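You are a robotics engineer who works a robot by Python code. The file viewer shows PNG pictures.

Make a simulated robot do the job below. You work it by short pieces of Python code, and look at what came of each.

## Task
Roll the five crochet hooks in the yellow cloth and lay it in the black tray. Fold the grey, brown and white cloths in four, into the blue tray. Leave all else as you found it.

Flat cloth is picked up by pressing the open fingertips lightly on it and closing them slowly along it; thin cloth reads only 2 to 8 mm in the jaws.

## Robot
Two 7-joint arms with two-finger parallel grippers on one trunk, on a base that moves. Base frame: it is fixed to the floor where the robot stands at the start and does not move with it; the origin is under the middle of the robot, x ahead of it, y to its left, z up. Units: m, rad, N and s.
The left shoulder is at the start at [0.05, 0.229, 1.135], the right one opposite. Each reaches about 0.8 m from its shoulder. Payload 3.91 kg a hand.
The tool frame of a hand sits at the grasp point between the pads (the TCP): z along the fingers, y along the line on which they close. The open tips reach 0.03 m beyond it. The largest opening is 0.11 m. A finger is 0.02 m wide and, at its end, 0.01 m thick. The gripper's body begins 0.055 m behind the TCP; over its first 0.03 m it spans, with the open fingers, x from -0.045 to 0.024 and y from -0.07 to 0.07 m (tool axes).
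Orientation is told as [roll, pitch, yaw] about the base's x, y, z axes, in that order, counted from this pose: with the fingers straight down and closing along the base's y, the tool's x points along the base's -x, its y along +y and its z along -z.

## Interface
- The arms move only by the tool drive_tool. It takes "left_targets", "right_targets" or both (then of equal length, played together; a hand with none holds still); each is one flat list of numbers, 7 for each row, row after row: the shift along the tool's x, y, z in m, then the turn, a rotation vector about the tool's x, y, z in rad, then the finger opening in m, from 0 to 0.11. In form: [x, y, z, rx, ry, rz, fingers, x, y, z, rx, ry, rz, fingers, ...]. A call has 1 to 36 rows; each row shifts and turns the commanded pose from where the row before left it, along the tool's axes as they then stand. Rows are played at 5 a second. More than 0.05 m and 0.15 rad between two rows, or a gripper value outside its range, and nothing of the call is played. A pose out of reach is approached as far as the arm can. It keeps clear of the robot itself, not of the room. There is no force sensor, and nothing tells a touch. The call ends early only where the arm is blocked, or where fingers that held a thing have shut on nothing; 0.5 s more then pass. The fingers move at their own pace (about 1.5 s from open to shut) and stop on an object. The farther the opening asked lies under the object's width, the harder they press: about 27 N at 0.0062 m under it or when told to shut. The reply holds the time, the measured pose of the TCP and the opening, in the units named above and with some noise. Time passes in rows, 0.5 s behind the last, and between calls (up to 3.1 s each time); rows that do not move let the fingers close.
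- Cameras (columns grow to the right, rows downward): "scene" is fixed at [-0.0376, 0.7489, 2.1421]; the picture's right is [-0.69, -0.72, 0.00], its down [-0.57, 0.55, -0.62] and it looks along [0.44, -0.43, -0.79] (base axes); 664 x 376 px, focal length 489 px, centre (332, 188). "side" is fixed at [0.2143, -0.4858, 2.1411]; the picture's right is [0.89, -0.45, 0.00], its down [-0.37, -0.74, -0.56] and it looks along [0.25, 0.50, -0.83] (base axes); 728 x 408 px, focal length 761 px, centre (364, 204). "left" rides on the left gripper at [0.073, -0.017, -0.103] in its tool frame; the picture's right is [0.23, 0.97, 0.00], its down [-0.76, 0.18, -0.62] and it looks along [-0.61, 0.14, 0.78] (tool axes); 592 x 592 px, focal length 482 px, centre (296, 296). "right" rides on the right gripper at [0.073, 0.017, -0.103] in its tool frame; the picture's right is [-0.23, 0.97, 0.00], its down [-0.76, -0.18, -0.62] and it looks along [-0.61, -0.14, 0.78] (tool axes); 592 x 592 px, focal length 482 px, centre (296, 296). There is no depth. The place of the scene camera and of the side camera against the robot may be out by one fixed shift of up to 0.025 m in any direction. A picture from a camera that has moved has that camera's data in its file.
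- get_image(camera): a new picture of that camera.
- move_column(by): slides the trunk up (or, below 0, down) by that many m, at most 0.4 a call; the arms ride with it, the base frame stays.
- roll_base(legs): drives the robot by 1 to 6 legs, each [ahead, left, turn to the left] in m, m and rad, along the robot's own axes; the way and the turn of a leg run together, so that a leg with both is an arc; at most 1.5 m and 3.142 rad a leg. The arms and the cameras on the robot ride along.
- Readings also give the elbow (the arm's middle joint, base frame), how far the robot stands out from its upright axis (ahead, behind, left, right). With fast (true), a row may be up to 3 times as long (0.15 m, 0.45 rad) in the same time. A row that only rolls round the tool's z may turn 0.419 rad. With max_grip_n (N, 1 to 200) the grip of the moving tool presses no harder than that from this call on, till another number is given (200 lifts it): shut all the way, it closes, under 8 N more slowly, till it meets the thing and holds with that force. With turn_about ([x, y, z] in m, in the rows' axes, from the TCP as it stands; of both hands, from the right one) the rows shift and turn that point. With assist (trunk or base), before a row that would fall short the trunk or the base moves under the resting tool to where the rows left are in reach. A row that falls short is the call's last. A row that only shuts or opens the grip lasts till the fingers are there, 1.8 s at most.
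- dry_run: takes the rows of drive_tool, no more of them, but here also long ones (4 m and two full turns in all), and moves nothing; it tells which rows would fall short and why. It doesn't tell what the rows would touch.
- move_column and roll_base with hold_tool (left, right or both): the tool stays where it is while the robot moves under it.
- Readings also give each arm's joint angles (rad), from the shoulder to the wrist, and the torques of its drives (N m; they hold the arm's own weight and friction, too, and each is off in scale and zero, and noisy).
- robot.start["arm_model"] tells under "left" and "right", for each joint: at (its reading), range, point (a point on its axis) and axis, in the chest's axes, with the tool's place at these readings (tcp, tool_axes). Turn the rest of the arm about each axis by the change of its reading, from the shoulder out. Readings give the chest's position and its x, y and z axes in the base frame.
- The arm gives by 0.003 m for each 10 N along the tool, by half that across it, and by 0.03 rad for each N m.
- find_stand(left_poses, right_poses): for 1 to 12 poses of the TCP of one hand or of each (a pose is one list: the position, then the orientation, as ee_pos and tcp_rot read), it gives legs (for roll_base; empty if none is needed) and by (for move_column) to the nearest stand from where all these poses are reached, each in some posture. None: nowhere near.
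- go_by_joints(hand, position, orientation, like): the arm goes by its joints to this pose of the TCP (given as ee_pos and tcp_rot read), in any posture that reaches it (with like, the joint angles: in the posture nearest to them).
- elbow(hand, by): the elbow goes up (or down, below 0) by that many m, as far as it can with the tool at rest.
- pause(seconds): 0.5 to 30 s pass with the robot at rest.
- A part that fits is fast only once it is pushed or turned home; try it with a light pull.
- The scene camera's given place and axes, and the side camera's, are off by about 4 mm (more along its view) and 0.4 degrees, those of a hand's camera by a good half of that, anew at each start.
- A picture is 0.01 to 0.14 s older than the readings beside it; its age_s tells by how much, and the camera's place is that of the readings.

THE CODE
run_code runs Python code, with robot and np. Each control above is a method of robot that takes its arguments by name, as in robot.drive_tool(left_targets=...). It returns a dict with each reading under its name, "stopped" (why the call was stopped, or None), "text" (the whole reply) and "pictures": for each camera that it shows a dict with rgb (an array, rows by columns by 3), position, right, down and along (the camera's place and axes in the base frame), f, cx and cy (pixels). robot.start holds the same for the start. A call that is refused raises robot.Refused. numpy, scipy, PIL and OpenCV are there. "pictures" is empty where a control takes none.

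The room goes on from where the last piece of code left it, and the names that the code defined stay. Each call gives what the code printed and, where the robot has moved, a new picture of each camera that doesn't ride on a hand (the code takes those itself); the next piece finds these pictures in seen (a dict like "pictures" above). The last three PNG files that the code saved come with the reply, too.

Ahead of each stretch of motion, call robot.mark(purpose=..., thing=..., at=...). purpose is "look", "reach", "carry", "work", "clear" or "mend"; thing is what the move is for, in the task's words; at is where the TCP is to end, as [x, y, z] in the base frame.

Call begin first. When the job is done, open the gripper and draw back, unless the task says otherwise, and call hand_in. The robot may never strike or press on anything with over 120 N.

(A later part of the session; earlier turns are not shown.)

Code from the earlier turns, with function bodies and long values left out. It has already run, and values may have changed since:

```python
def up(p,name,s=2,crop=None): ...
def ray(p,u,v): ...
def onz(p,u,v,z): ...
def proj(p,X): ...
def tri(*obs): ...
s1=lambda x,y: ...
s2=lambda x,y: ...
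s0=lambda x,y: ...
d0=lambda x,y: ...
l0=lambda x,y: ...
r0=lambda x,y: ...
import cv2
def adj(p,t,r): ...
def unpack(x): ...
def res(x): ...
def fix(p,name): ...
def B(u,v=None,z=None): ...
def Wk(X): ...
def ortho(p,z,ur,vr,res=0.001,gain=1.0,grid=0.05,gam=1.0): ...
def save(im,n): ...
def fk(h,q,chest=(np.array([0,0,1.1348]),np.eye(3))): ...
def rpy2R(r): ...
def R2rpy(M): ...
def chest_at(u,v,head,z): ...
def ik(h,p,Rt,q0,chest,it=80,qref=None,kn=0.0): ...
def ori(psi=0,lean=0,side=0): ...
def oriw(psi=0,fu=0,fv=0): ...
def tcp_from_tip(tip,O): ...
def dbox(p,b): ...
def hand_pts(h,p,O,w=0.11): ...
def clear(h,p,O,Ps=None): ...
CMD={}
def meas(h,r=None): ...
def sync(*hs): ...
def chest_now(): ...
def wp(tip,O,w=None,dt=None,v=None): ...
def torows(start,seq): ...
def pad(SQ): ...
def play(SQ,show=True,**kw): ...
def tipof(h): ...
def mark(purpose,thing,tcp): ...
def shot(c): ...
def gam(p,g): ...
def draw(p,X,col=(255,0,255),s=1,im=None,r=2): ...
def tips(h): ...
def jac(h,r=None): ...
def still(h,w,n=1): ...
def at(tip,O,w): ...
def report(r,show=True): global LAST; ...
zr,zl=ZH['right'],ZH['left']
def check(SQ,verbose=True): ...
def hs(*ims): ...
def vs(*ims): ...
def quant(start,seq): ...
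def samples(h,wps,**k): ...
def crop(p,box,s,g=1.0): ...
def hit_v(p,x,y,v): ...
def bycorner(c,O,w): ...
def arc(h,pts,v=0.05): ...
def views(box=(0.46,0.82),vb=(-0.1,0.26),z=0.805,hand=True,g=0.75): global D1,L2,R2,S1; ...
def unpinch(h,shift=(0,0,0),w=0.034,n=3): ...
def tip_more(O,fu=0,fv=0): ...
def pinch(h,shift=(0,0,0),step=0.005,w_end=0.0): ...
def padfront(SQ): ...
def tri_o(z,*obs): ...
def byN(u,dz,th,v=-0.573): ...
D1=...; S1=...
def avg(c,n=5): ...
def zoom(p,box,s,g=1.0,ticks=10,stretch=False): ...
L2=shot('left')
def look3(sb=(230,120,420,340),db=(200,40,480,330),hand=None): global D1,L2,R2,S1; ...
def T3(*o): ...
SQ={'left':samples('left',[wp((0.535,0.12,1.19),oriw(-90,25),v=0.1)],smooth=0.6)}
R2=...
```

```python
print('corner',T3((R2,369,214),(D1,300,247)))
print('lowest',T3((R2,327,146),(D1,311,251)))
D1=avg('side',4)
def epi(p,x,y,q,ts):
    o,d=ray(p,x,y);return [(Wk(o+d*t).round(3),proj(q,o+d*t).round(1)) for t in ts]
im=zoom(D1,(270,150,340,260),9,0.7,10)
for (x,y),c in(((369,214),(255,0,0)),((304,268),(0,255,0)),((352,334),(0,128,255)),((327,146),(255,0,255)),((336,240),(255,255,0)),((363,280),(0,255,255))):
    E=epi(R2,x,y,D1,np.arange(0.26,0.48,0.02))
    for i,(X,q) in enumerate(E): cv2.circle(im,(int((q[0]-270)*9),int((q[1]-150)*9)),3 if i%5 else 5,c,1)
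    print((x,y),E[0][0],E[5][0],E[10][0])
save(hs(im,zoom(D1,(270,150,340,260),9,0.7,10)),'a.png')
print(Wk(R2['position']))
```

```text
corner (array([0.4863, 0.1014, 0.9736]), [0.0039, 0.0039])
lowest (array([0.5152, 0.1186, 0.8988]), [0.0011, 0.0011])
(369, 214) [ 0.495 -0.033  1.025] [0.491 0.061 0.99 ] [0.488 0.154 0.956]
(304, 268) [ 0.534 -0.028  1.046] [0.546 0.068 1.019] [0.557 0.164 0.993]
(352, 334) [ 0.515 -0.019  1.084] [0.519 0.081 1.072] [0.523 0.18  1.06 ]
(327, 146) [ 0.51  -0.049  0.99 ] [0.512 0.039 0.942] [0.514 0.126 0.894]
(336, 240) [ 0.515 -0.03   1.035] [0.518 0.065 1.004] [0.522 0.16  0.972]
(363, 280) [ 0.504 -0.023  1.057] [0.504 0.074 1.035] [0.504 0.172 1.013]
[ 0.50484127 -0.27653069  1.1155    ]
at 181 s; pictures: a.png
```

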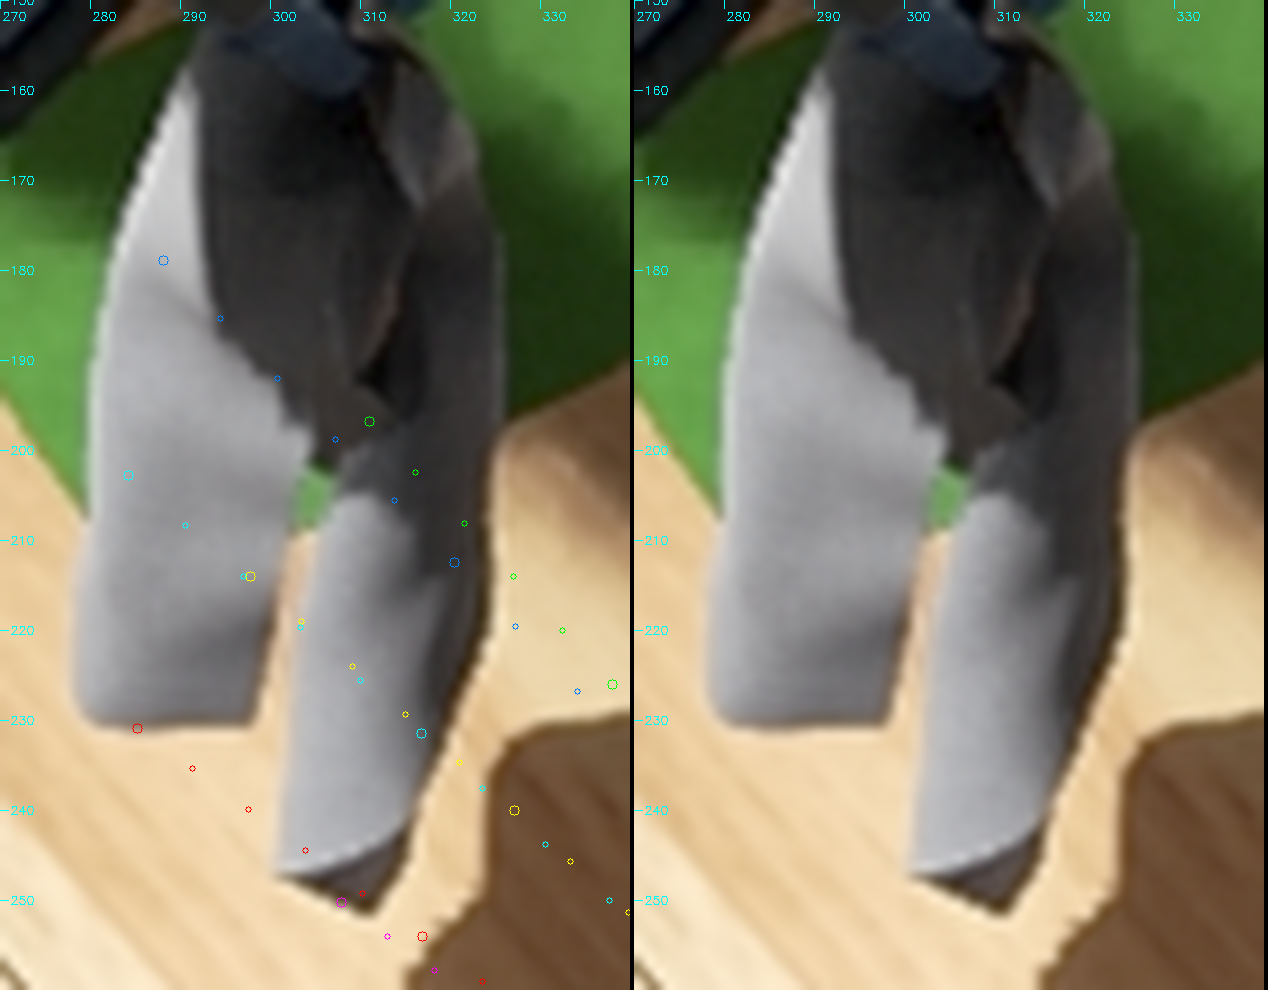

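```python
def on_curve(p,x,y,q,poly):
    """3D point on ray (p,x,y) whose image in q is nearest to polyline poly"""
    o,d=ray(p,x,y);ts=np.arange(0.05,1.6,0.001);X=o+ts[:,None]*d;Q=proj(q,X)
    poly=np.array(poly,float);dense=np.vstack([np.linspace(a,b,60) for a,b in zip(poly[:-1],poly[1:])])
    dd=np.linalg.norm(Q[:,None]-dense[None],axis=-1).min(1);i=dd.argmin();return Wk(X[i]).round(4),round(float(dd[i]),1)
e1=[(300.5,247),(302,225),(304,212),(307,203),(313,197)]
e2=[(300.5,247),(308,245),(314,242),(318,232),(323,221),(325,205)]
for px in[(366,235),(363,280),(358,310),(352,334)]: print('e1',px,on_curve(R2,*px,D1,e1))
for px in[(355,225),(336,240),(320,253),(304,268)]: print('e2',px,on_curve(R2,*px,D1,e2))
print(T3((R2,370,210),(D1,300.5,247)),T3((R2,372,204),(D1,300.5,247)))
```

```text
e1 (366, 235) (array([0.4951, 0.1113, 0.9892]), 0.1)
e1 (363, 280) (array([0.5042, 0.1153, 1.0256]), 0.1)
e1 (358, 310) (array([0.5125, 0.1169, 1.0494]), 0.1)
e1 (352, 334) (array([0.5206, 0.1143, 1.0683]), 0.0)
e2 (355, 225) (array([0.5027, 0.0856, 0.9878]), 0.2)
e2 (336, 240) (array([0.5196, 0.0938, 0.9942]), 0.1)
e2 (320, 253) (array([0.5345, 0.1011, 1.0001]), 0.1)
e2 (304, 268) (array([0.5512, 0.1158, 1.006 ]), 0.1)
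(array([0.4863, 0.1017, 0.9709]), [0.0024, 0.0024]) (array([0.4855, 0.1033, 0.9665]), [0.0003, 0.0003])
at 181 s; pictures: none, as the robot has not moved
```

```python
SQ={'right':samples('right',[wp((0.52,-0.24,0.98),ori(90,20),0.04,v=0.12)]),
    'left':samples('left',[wp((0.575,-0.03,1.13),oriw(-90,25),v=0.1),wp((0.58,-0.045,1.09),oriw(-90,25),v=0.06),wp((0.58,0.05,0.99),oriw(-90,20,-6),v=0.09),wp((0.58,0.19,0.86),oriw(-90,10,-15),v=0.09)],smooth=0.6,delay=0.4)}
if check(SQ):
    mark('work','grey cloth',SQ['left'][-1][0]);play(SQ);views(box=(0.44,0.76),vb=(-0.14,0.28),z=0.796)
```

```text
right 36 rows; step [0.02  0.057] ikerr 0.0001 clear ('shelf', 0.064, 0) q [ 1.49  1.44 -1.31  2.03  1.93 -1.54 -0.96]
left 36 rows; step [0.02  0.021] ikerr 0.0002 clear ('shelf', 0.039, 22) q [ 1.91  0.73 -2.2   2.06  1.5  -0.8  -0.26]
hands apart (0.157, 15) | every row is in reach
t 188.2 stopped: None | chest [0.154 0.071 1.134]
  left tip [0.5803 0.1889 0.8595] err [ 0.3 -1.3 -0.4] rot 0.007 w 0.0091 elbow [0.44 0.49 1.2 ] q [ 1.9   0.72 -2.19  2.06  1.5  -0.82 -0.25] tq [11.07, -0.8, 5.47, -0.06] ('shelf', 0.069)
  right tip [ 0.52  -0.241  0.98 ] err [ 0.1 -1.2 -0.1] rot 0.007 w 0.0434 elbow [ 0.26 -0.46  1.13] q [ 1.46  1.44 -1.28  2.02  1.93 -1.55 -0.97] tq [6.9, -0.16, 6.38, -1.37] ('shelf', 0.065)
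at 188 s; pictures: scene, side, a.png, b.png
```

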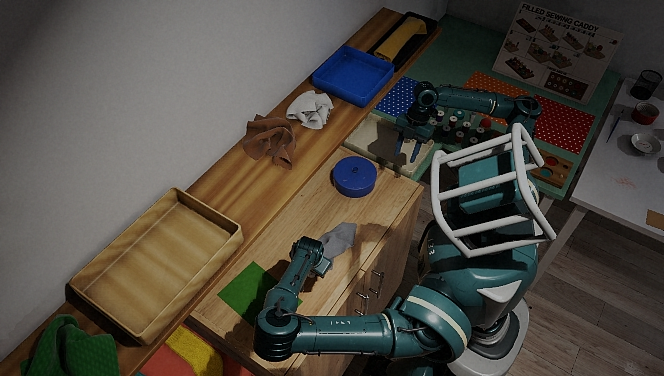

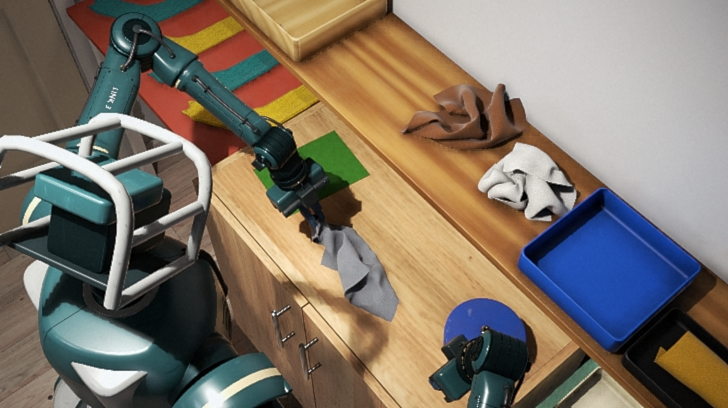

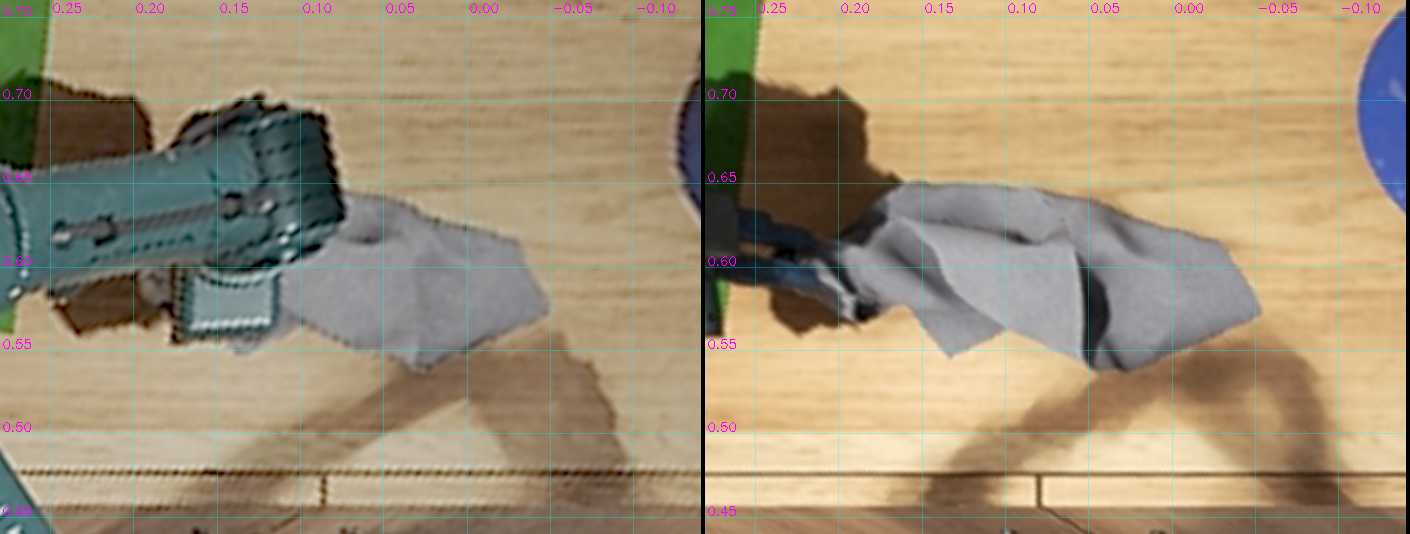

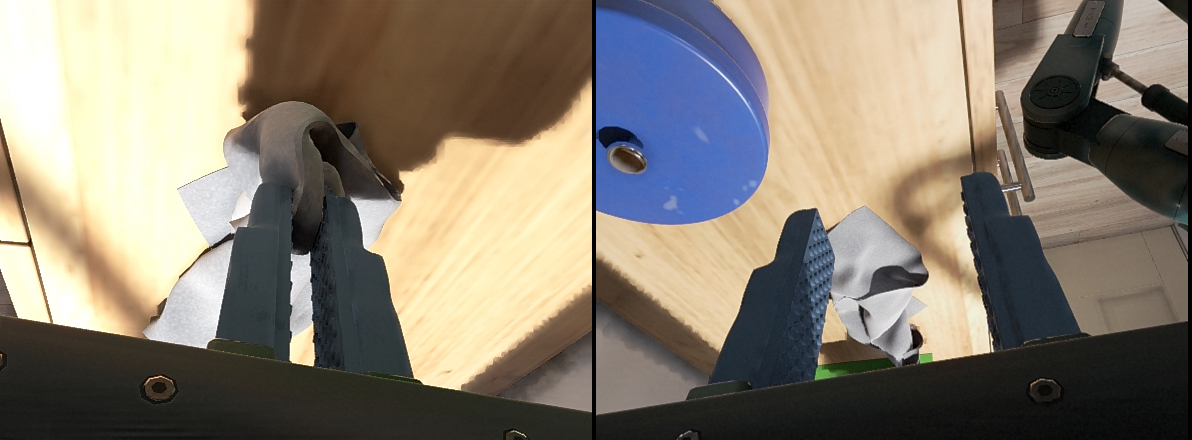

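```python
D1=avg('side',4);R2=avg('right',3);L2=avg('left',3)
save(hs(zoom(D1,(305,210,405,328),8,1.0,10,True),zoom(R2,(225,195,345,375),5.3,1.0,20)),'a.png')
save(zoom(L2,(130,80,420,360),3.4,0.8,20),'b.png')
```

```text
at 188 s; pictures: a.png, b.png
```

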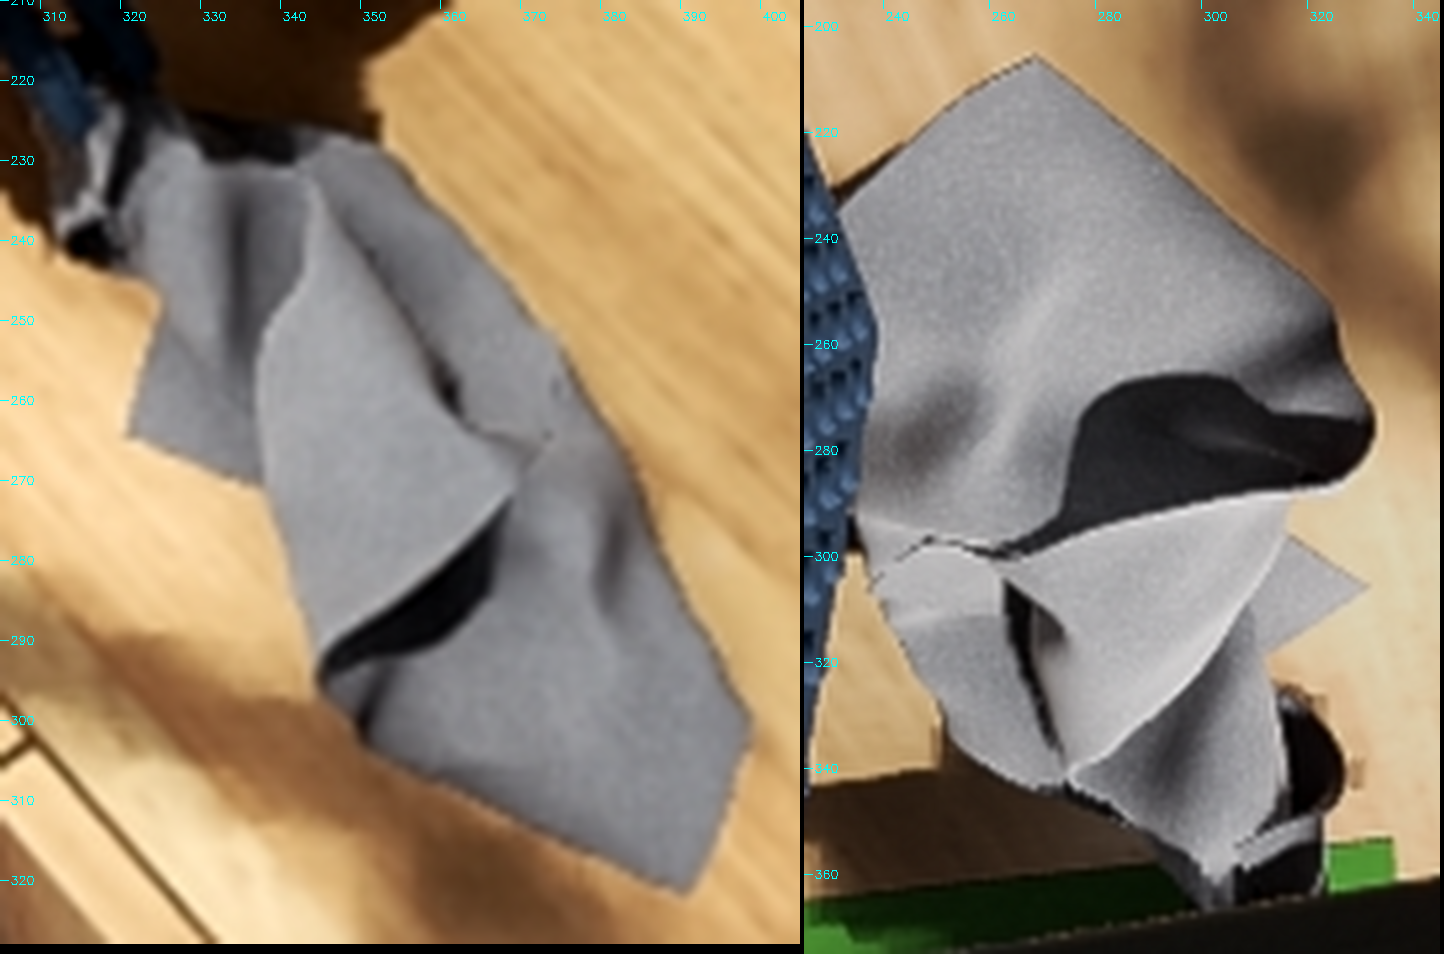

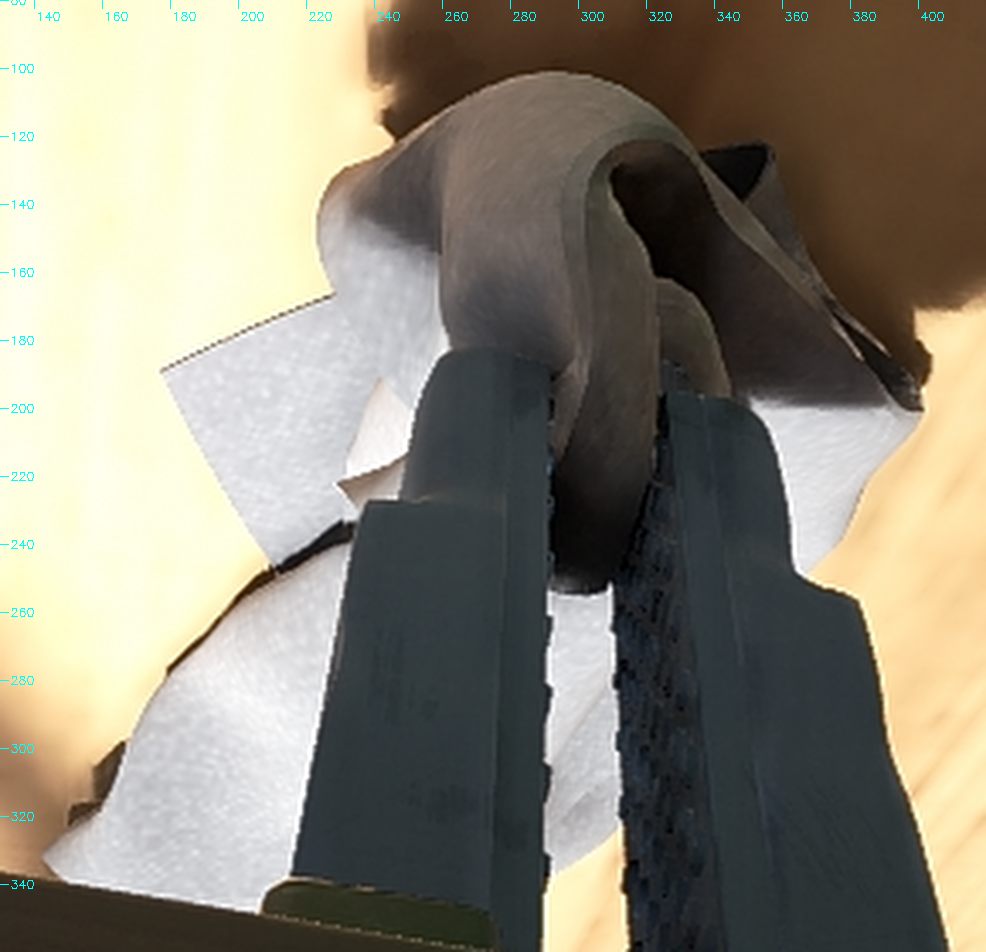

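```python
Oa=ori(-118);Oc=ori(24)
s=samples('left',[wp((0.585,0.212,zl+0.015),oriw(-90,5,-12),v=0.06)],smooth=0.3)
s+=[s[-1][:2]+(0.036,)]*2
s+=samples('left',[wp((0.58,0.222,zl+0.06),oriw(-95,5,-8),0.036,v=0.08),wp((0.553,0.122,zl+0.045),Oa,0.036,v=0.09)],start=s[-1])
SQ={'left':s,'right':samples('right',[wp((0.56,-0.09,zr+0.09),ori(45,6),0.036,v=0.12),wp((0.58,-0.038,zr+0.04),Oc,0.036,v=0.08)],delay=0.6)}
def hviews(cl,cr,z=0.80,half=0.07,g=0.8):
    global L2,R2
    L2=shot('left');R2=shot('right')
    save(hs(gam(L2,g)['rgb'],gam(R2,g)['rgb'])[:440],'b.png')
    save(hs(ortho(L2,z,(cl[0]-half,cl[0]+half),(cl[1]-half,cl[1]+half),half/300,grid=0.01,gam=g),ortho(R2,z+0.001,(cr[0]-half,cr[0]+half),(cr[1]-half,cr[1]+half),half/300,grid=0.01,gam=g)),'c.png')
if check(SQ):
    mark('reach','grey cloth',SQ['right'][-1][0]);play(SQ);hviews((0.56,0.12),(0.58,-0.03))
```

```text
left 19 rows; step [0.018 0.071] ikerr 0.0002 clear ('shelf', 0.05, 11) q [ 1.85  0.32 -2.12  1.85  1.72 -1.06 -0.63]
right 19 rows; step [0.023 0.103] ikerr 0.0001 clear ('shelf', 0.038, 17) q [ 1.35  0.6  -1.54  1.84  1.37 -1.53  0.82]
hands apart (0.006, 18) | every row is in reach
t 193.3 stopped: None | chest [0.154 0.071 1.135]
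  left tip [0.5537 0.1208 0.8425] err [ 0.6 -1.2 -0.3] rot 0.004 w 0.0362 elbow [0.5  0.38 1.2 ] q [ 1.8   0.33 -2.08  1.85  1.68 -1.1  -0.62] tq [12.7, 0.67, 5.35, -0.35] ('shelf', 0.061)
  right tip [ 0.5794 -0.0391  0.8393] err [-0.5 -1.1  0.1] rot 0.006 w 0.0365 elbow [ 0.47 -0.32  1.08] q [ 1.36  0.6  -1.56  1.84  1.38 -1.52  0.82] tq [12.48, -0.19, 6.72, -0.08] ('shelf', 0.039)
at 193 s; pictures: scene, side, b.png, c.png
```

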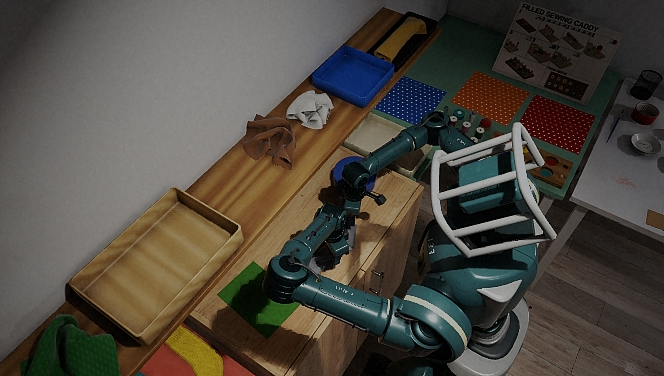

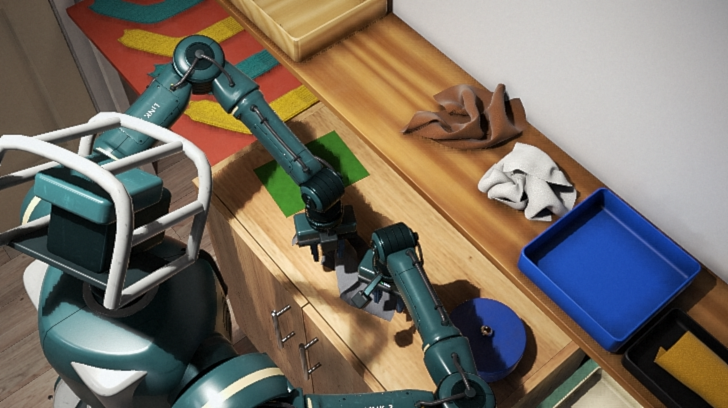

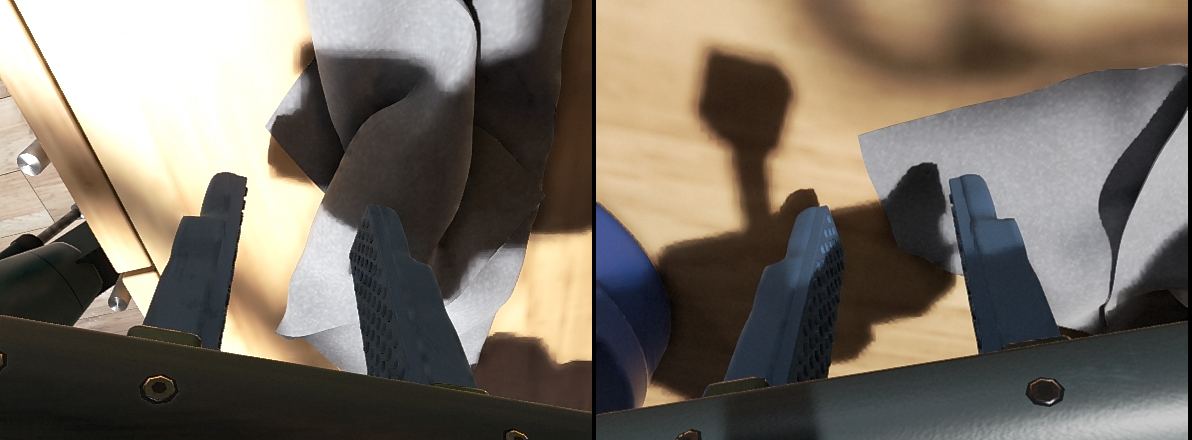

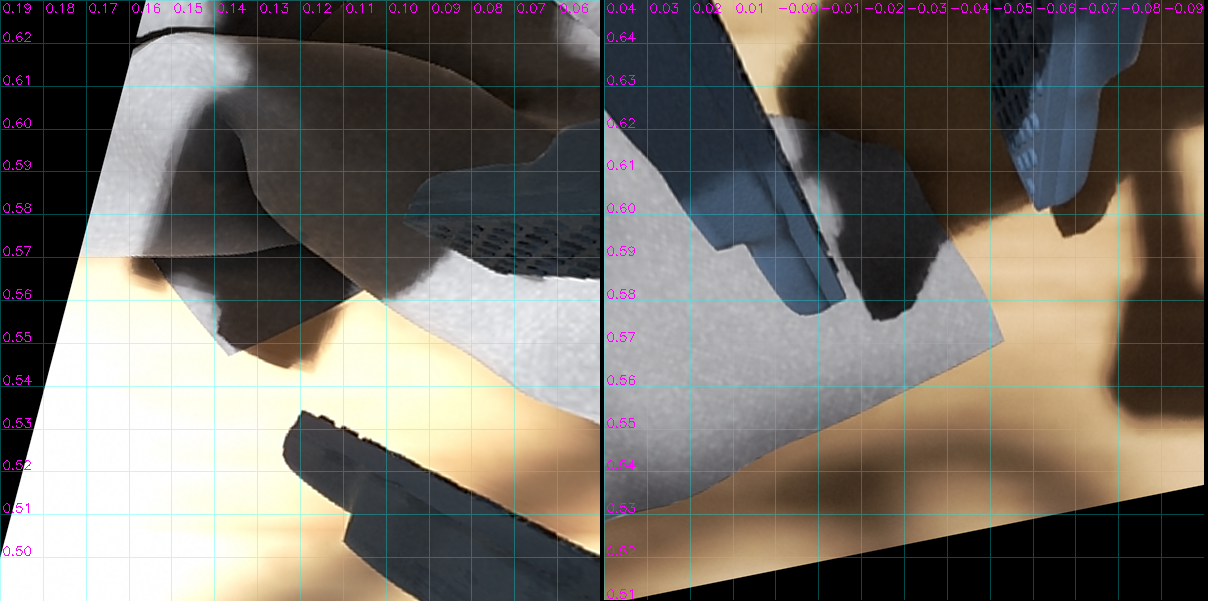

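```python
Oa=ori(-85);Oc=ori(27)
SQ={'left':samples('left',[wp((0.549,0.133,zl+0.018),Oa,0.031,v=0.05),wp((0.551,0.133,zl-0.0007),Oa,0.031,v=0.035)]),
    'right':samples('right',[wp((0.5785,-0.029,zr+0.015),Oc,0.032,v=0.05),wp((0.5785,-0.029,zr-0.0007),Oc,0.032,v=0.035)])}
if check(SQ):
    mark('reach','grey cloth',SQ['right'][-1][0]);play(SQ)
    L2=shot('left');R2=shot('right');save(hs(gam(L2,.8)['rgb'],gam(R2,.8)['rgb'])[:440],'b.png')
```

```text
left 10 rows; step [0.006 0.114] ikerr 0.0001 clear ('shelf', 0.062, 0) q [ 1.74  0.33 -2.16  1.83  1.6  -1.02 -0.03]
right 10 rows; step [0.01  0.019] ikerr 0.0001 clear ('shelf', 0.04, 0) q [ 1.3   0.56 -1.61  1.79  1.3  -1.45  0.78]
hands apart (0.009, 0) | every row is in reach
t 195.6 stopped: None | chest [0.153 0.071 1.135]
  left tip [0.552  0.1322 0.7996] err [ 0.8 -0.8  2.5] rot 0.007 w 0.032 elbow [0.5  0.38 1.18] q [ 1.74  0.33 -2.15  1.83  1.6  -1.02 -0.03] tq [10.79, 0.2, 3.42, -0.19] ('shelf', 0.081)
  right tip [ 0.578  -0.0301  0.7997] err [-0.5 -1.   1.2] rot 0.003 w 0.0323 elbow [ 0.47 -0.31  1.06] q [ 1.3   0.56 -1.6   1.79  1.3  -1.45  0.78] tq [10.98, -0.4, 5.56, 0.18] ('tin', 0.051)
at 196 s; pictures: scene, side, b.png
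```

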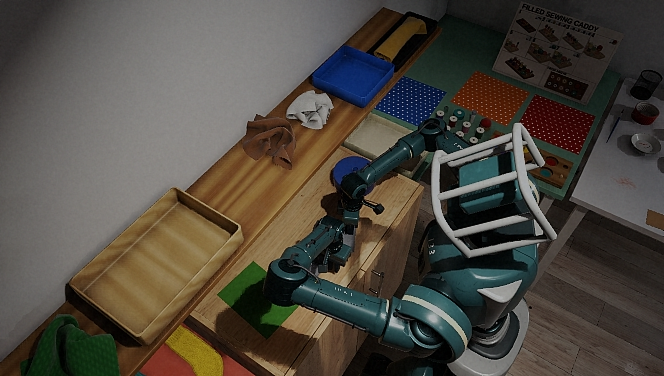

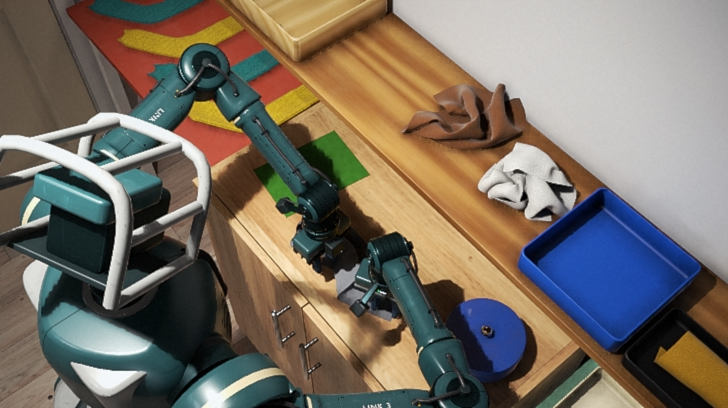

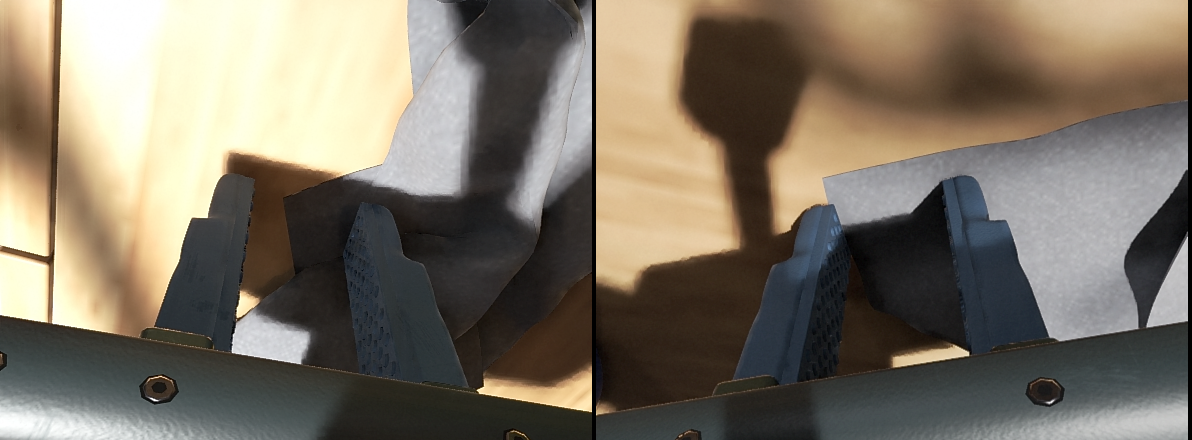

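```python
def inward(h,d,sign): return CMD[h][1][:,1]*d*sign
SQ=padfront({'left':pinch('left',inward('left',0.013,+1),step=0.006),'right':pinch('right',inward('right',0.012,+1),step=0.006)})
mark('reach','grey cloth',SQ['right'][-1][0]);play(SQ)
L2=shot('left');R2=shot('right');save(hs(gam(L2,.7)['rgb'],gam(R2,.7)['rgb'])[:440],'b.png')
```

```text
t 201.9 stopped: None | chest [0.153 0.071 1.135]
  left tip [0.5661 0.1329 0.7994] err [ 1.9 -1.2  2.3] rot 0.008 w 0.0 elbow [0.5  0.38 1.17] q [ 1.73  0.33 -2.14  1.78  1.62 -1.03 -0.08] tq [10.2, -0.27, 3.53, 0.24] ('shelf', 0.072)
  right tip [ 0.5717 -0.019   0.7997] err [-1.4 -0.7  1.2] rot 0.003 w 0.0022 elbow [ 0.47 -0.3   1.06] q [ 1.29  0.54 -1.6   1.8   1.29 -1.46  0.81] tq [11.43, -0.48, 5.65, 0.2] ('tin', 0.058)
at 202 s; pictures: scene, side, b.png
```

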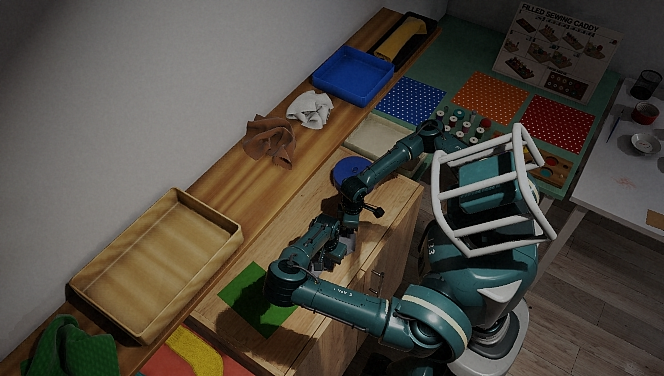

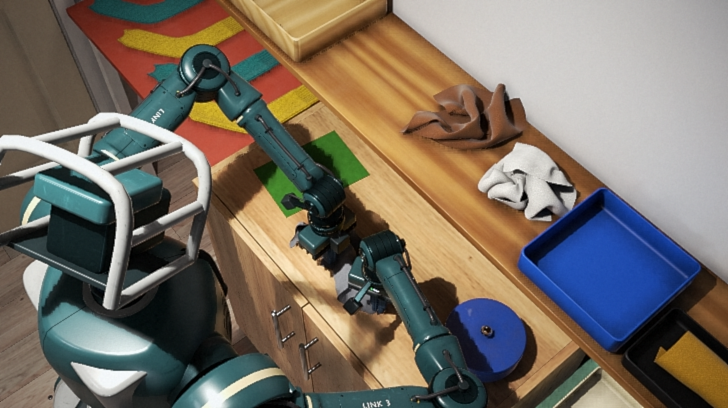

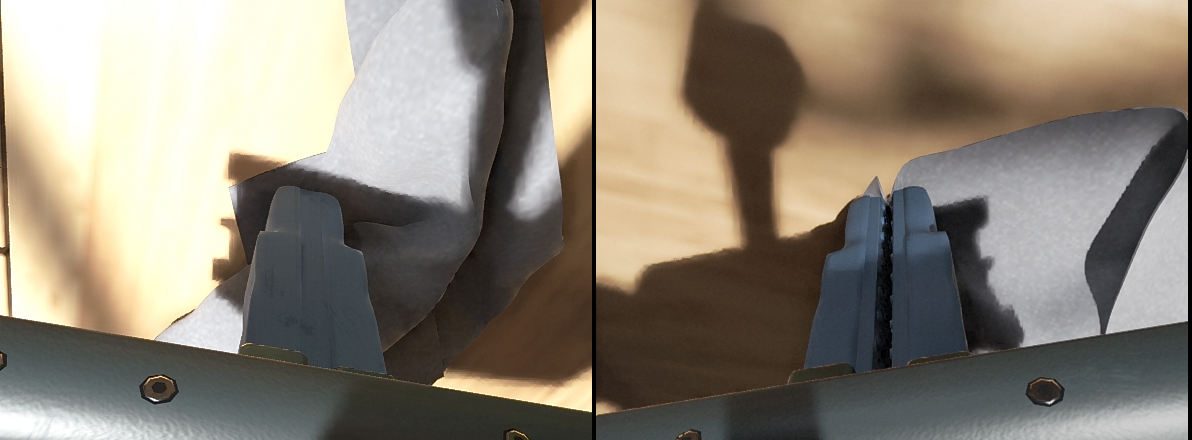

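```python
Oa=oriw(-92,3.5)
SQ={'left':[at((0.563,0.134,zl+0.008),oriw(-87,1),0.0),at((0.556,0.135,zl+0.009),oriw(-90,2.5),0.03),at((0.549,0.135,zl+0.008),Oa,0.03),at((0.549,0.135,zl+0.004),Oa,0.03),at((0.549,0.135,zl-0.0003),Oa,0.03)]}
if check(SQ):
    mark('mend','grey cloth',SQ['left'][-1][0]);play(SQ)
    L2=shot('left');save(zoom(L2,(170,100,450,340),3,0.6,20),'b.png')
```

```text
left 5 rows; step [0.009 0.059] ikerr 0.0001 clear ('shelf', 0.075, 0) q [ 1.76  0.33 -2.18  1.89  1.5  -1.   -0.06]
hands apart (0.025, 4) | every row is in reach
t 203.2 stopped: None | chest [0.154 0.071 1.135]
  left tip [0.5495 0.1345 0.7991] err [ 0.6 -0.5  1.6] rot 0.003 w 0.0301 elbow [0.5  0.38 1.18] q [ 1.77  0.33 -2.18  1.89  1.52 -0.99 -0.07] tq [11.18, -0.34, 4.68, -0.65] ('cab', 0.087)
  right tip [ 0.5717 -0.019   0.7997] err [-1.4 -0.8  1.2] rot 0.003 w 0.0022 elbow [ 0.47 -0.3   1.06] q [ 1.29  0.54 -1.6   1.8   1.29 -1.46  0.81] tq [11.27, -0.59, 5.63, -0.23] ('tin', 0.058)
at 203 s; pictures: scene, side, b.png
```

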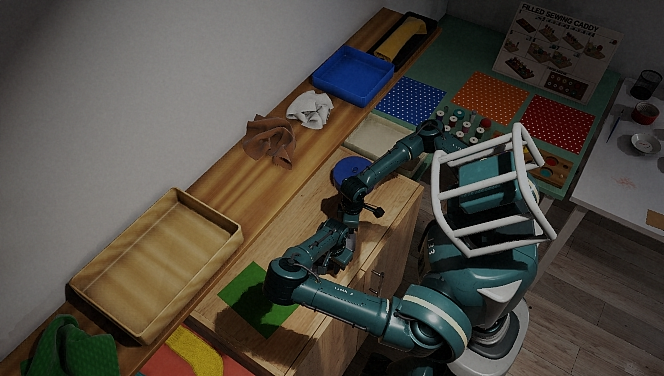

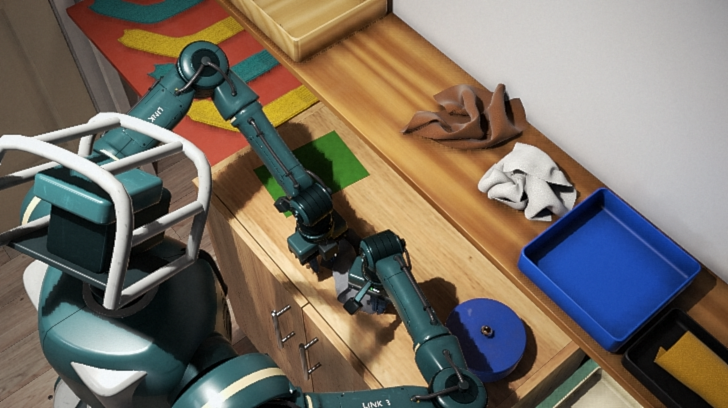

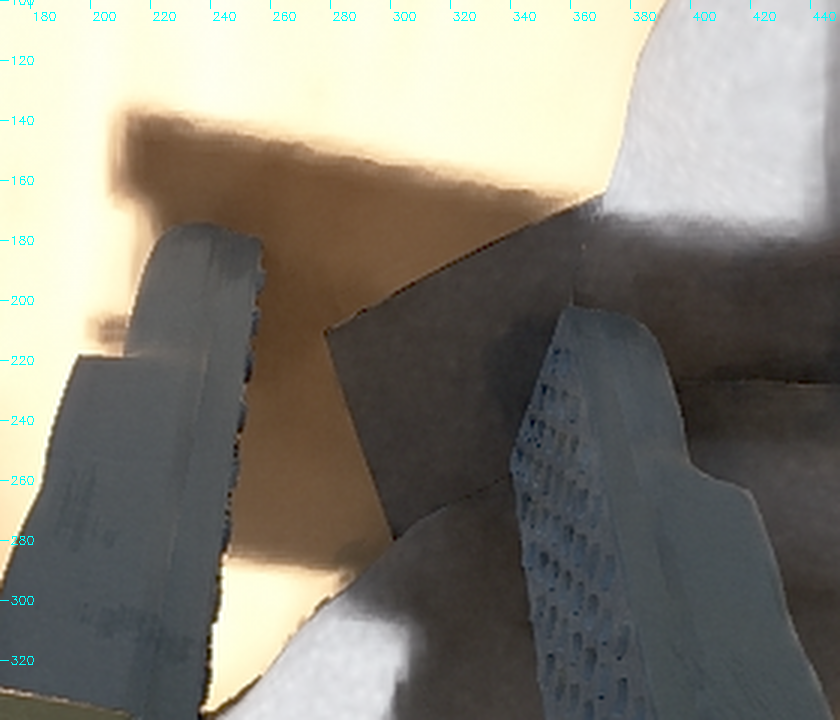

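```python
Oa=oriw(-92,2.5)
SQ={'left':[at((0.549+dx,0.135,zl-0.0013),Oa,w) for dx,w in((0.002,0.03),(0.005,0.025),(0.008,0.019),(0.010,0.013),(0.010,0.0))]}
mark('mend','grey cloth',SQ['left'][-1][0]);play(SQ)
L2=shot('left');save(zoom(L2,(170,100,450,340),3,0.6,20),'b.png')
```

```text
t 205.0 stopped: None | chest [0.153 0.071 1.135]
  left tip [0.5606 0.1338 0.799 ] err [ 1.4 -1.2  2.5] rot 0.01 w 0.0018 elbow [0.5  0.38 1.18] q [ 1.75  0.33 -2.17  1.84  1.54 -1.   -0.12] tq [10.01, -0.06, 3.07, 0.65] ('shelf', 0.082)
  right tip [ 0.5723 -0.0193  0.7999] err [-0.8 -1.   1.4] rot 0.002 w 0.0022 elbow [ 0.47 -0.3   1.06] q [ 1.29  0.54 -1.6   1.8   1.3  -1.46  0.81] tq [11.54, -0.53, 5.82, -0.12] ('tin', 0.057)
at 205 s; pictures: scene, side, b.png
```

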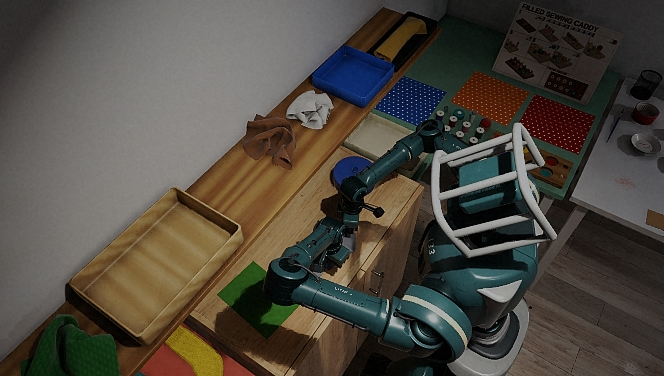

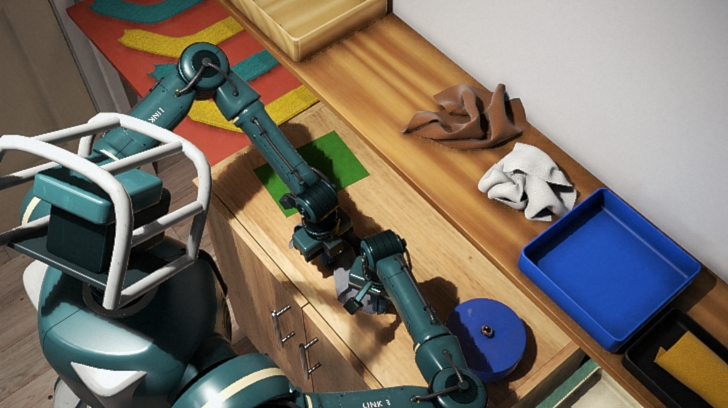

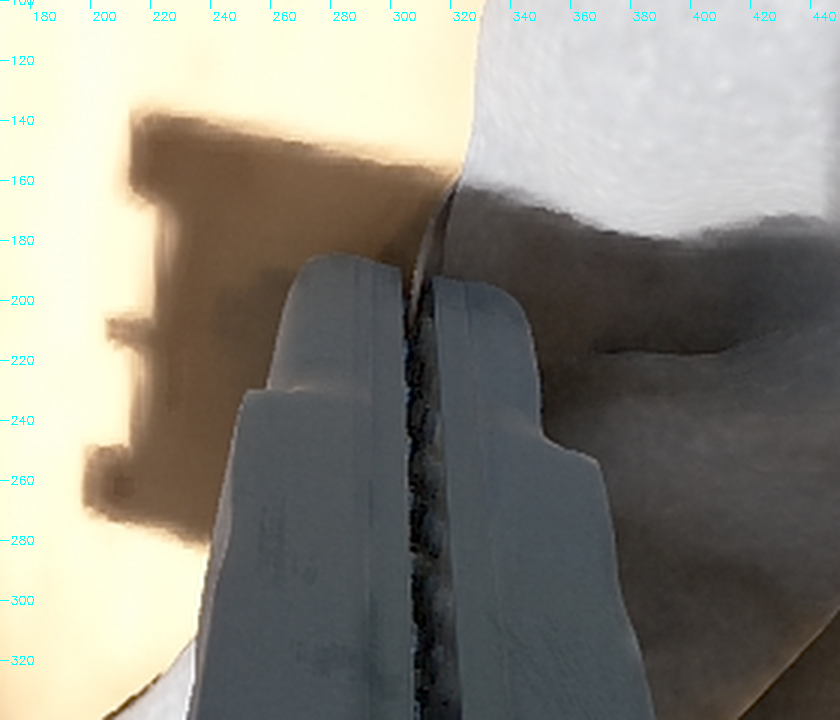

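```python
SQ={'left':samples('left',[wp((0.558,0.137,zl+0.04),oriw(-91,3,-2),dt=0.7),wp((0.555,0.15,0.95),oriw(-90,10,-8),dt=1.1),wp((0.555,0.158,1.09),oriw(-90,20,-12),dt=1.3)],smooth=0.5),
    'right':samples('right',[wp((0.568,-0.021,zr+0.04),oriw(42,2),dt=0.7),wp((0.558,-0.022,0.95),oriw(75,10,5),dt=1.1),wp((0.555,-0.024,1.09),oriw(90,20,10),dt=1.3)],smooth=0.5)}
if check(SQ):
    mark('work','grey cloth',SQ['right'][-1][0]);play(SQ);look3(db=(240,130,460,350),hand=1)
```

```text
left 18 rows; step [0.021 0.029] ikerr 0.0002 clear ('shelf', 0.052, 12) q [ 2.32  0.72 -1.83  2.12  1.87 -1.23 -0.2 ]
right 18 rows; step [0.021 0.109] ikerr 0.0001 clear ('shelf', 0.042, 9) q [ 1.8   0.7  -1.25  2.12  1.65 -1.66 -0.13]
hands apart (0.026, 0) | every row is in reach
t 209.1 stopped: None | chest [0.154 0.071 1.135]
  left tip [0.5556 0.1568 1.0899] err [ 0.6 -1.2 -0. ] rot 0.001 w 0.0018 elbow [0.39 0.49 1.3 ] q [ 2.32  0.71 -1.83  2.12  1.87 -1.23 -0.19] tq [9.38, -1.41, 5.09, -3.46] ('shelf', 0.086)
  right tip [ 0.5543 -0.0254  1.0897] err [-0.5 -1.5 -0.2] rot 0.005 w 0.0019 elbow [ 0.44 -0.35  1.2 ] q [ 1.81  0.71 -1.25  2.12  1.66 -1.65 -0.13] tq [10.45, -0.68, 6.15, -3.04] ('shelf', 0.088)
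at 210 s; pictures: scene, side, a.png, b.png
```

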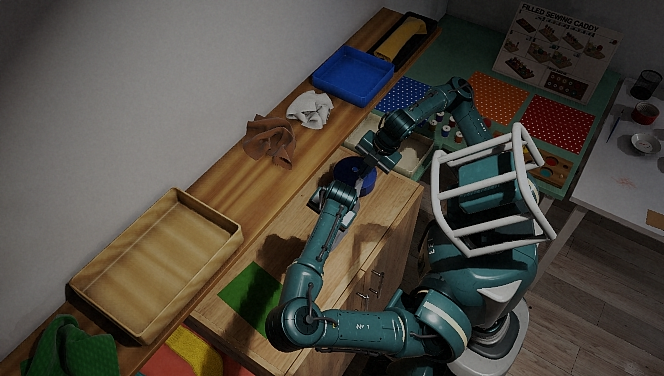

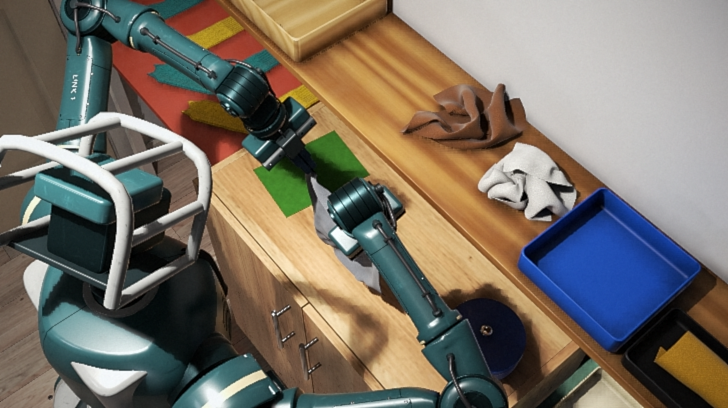

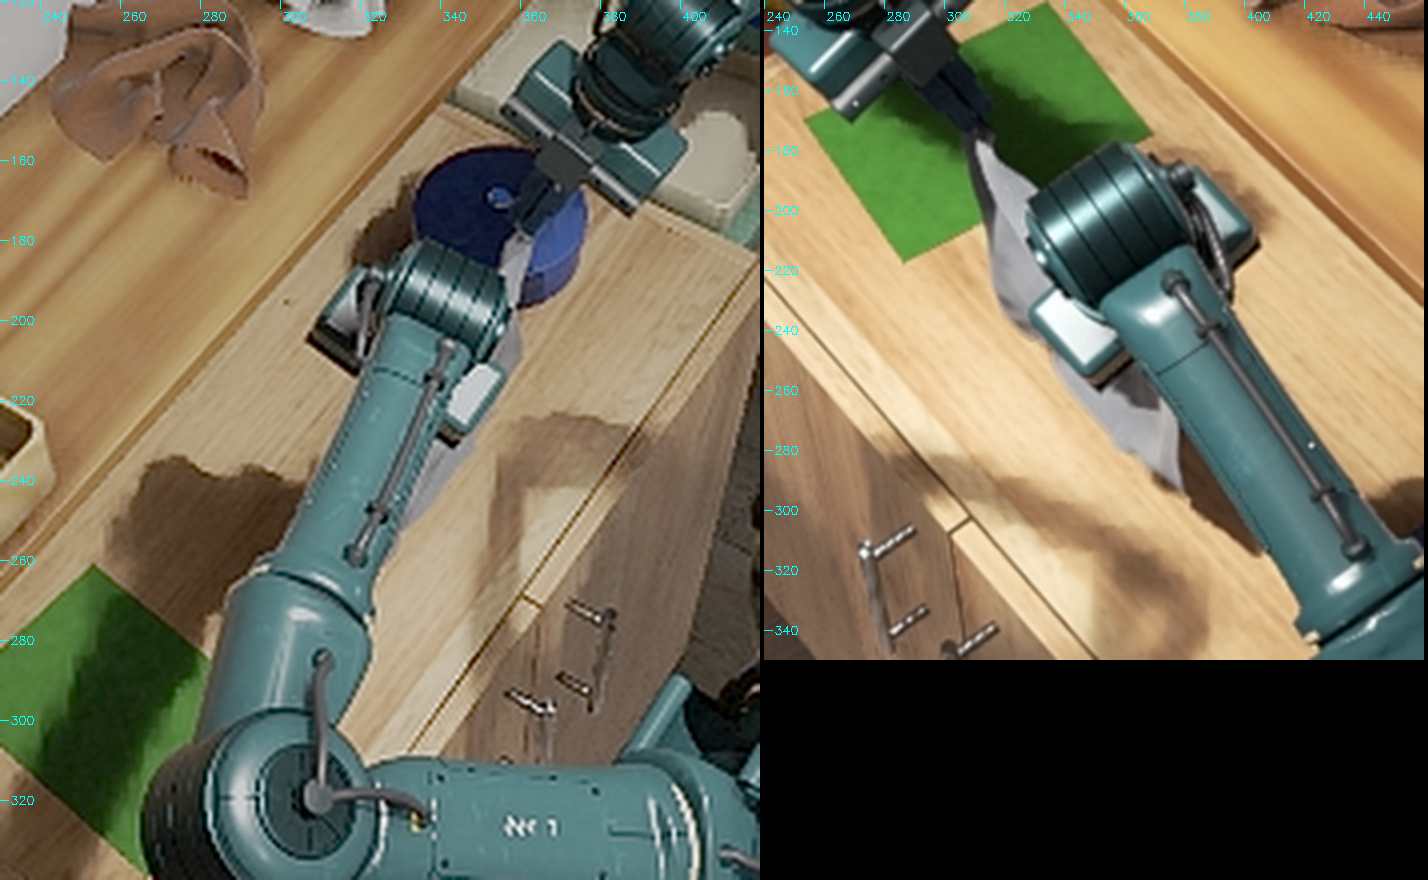

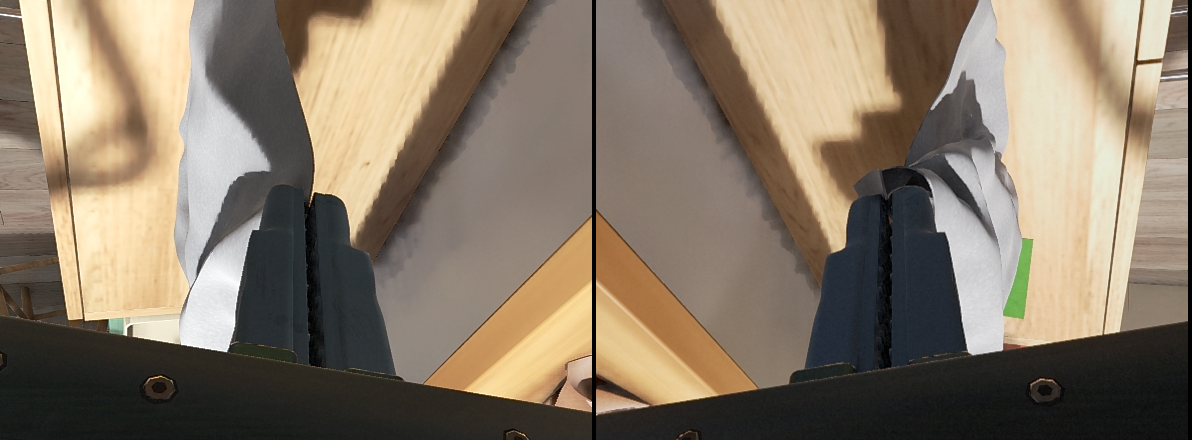

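```python
SQ={'left':samples('left',[wp((0.55,0.17,1.09),oriw(-90,12,-32),dt=1.0)]),
    'right':samples('right',[wp((0.55,-0.036,1.09),oriw(90,12,30),dt=1.0)])}
if check(SQ):
    mark('work','grey cloth',SQ['right'][-1][0]);play(SQ);look3(sb=(270,150,400,290),db=(280,150,420,320),hand=1)
    save(hs(zoom(S1,(290,160,390,280),7,0.55,10),zoom(D1,(290,155,400,310),6,0.8,10)),'a.png')
```

```text
left 7 rows; step [0.004 0.075] ikerr 0.0001 clear ('shelf', 0.063, 6) q [ 2.16  0.98 -1.77  2.12  2.06 -1.07 -0.46]
right 7 rows; step [0.004 0.075] ikerr 0.0001 clear ('shelf', 0.064, 6) q [ 1.62  0.94 -1.12  2.12  1.84 -1.41 -0.33]
hands apart (0.125, 0) | every row is in reach
t 212.9 stopped: None | chest [0.154 0.071 1.136]
  left tip [0.5503 0.1686 1.0899] err [ 0.4 -1.5 -0.1] rot 0.002 w 0.0018 elbow [0.36 0.55 1.24] q [ 2.17  0.98 -1.78  2.12  2.06 -1.06 -0.46] tq [8.88, -2.05, 5.51, -2.98] ('shelf', 0.062)
  right tip [ 0.55   -0.0371  1.0899] err [ 0.  -1.  -0.1] rot 0.004 w 0.0019 elbow [ 0.4  -0.4   1.15] q [ 1.61  0.94 -1.11  2.12  1.84 -1.41 -0.33] tq [10.21, -0.7, 5.85, -2.24] ('shelf', 0.064)
at 213 s; pictures: scene, side, b.png, a.png
```

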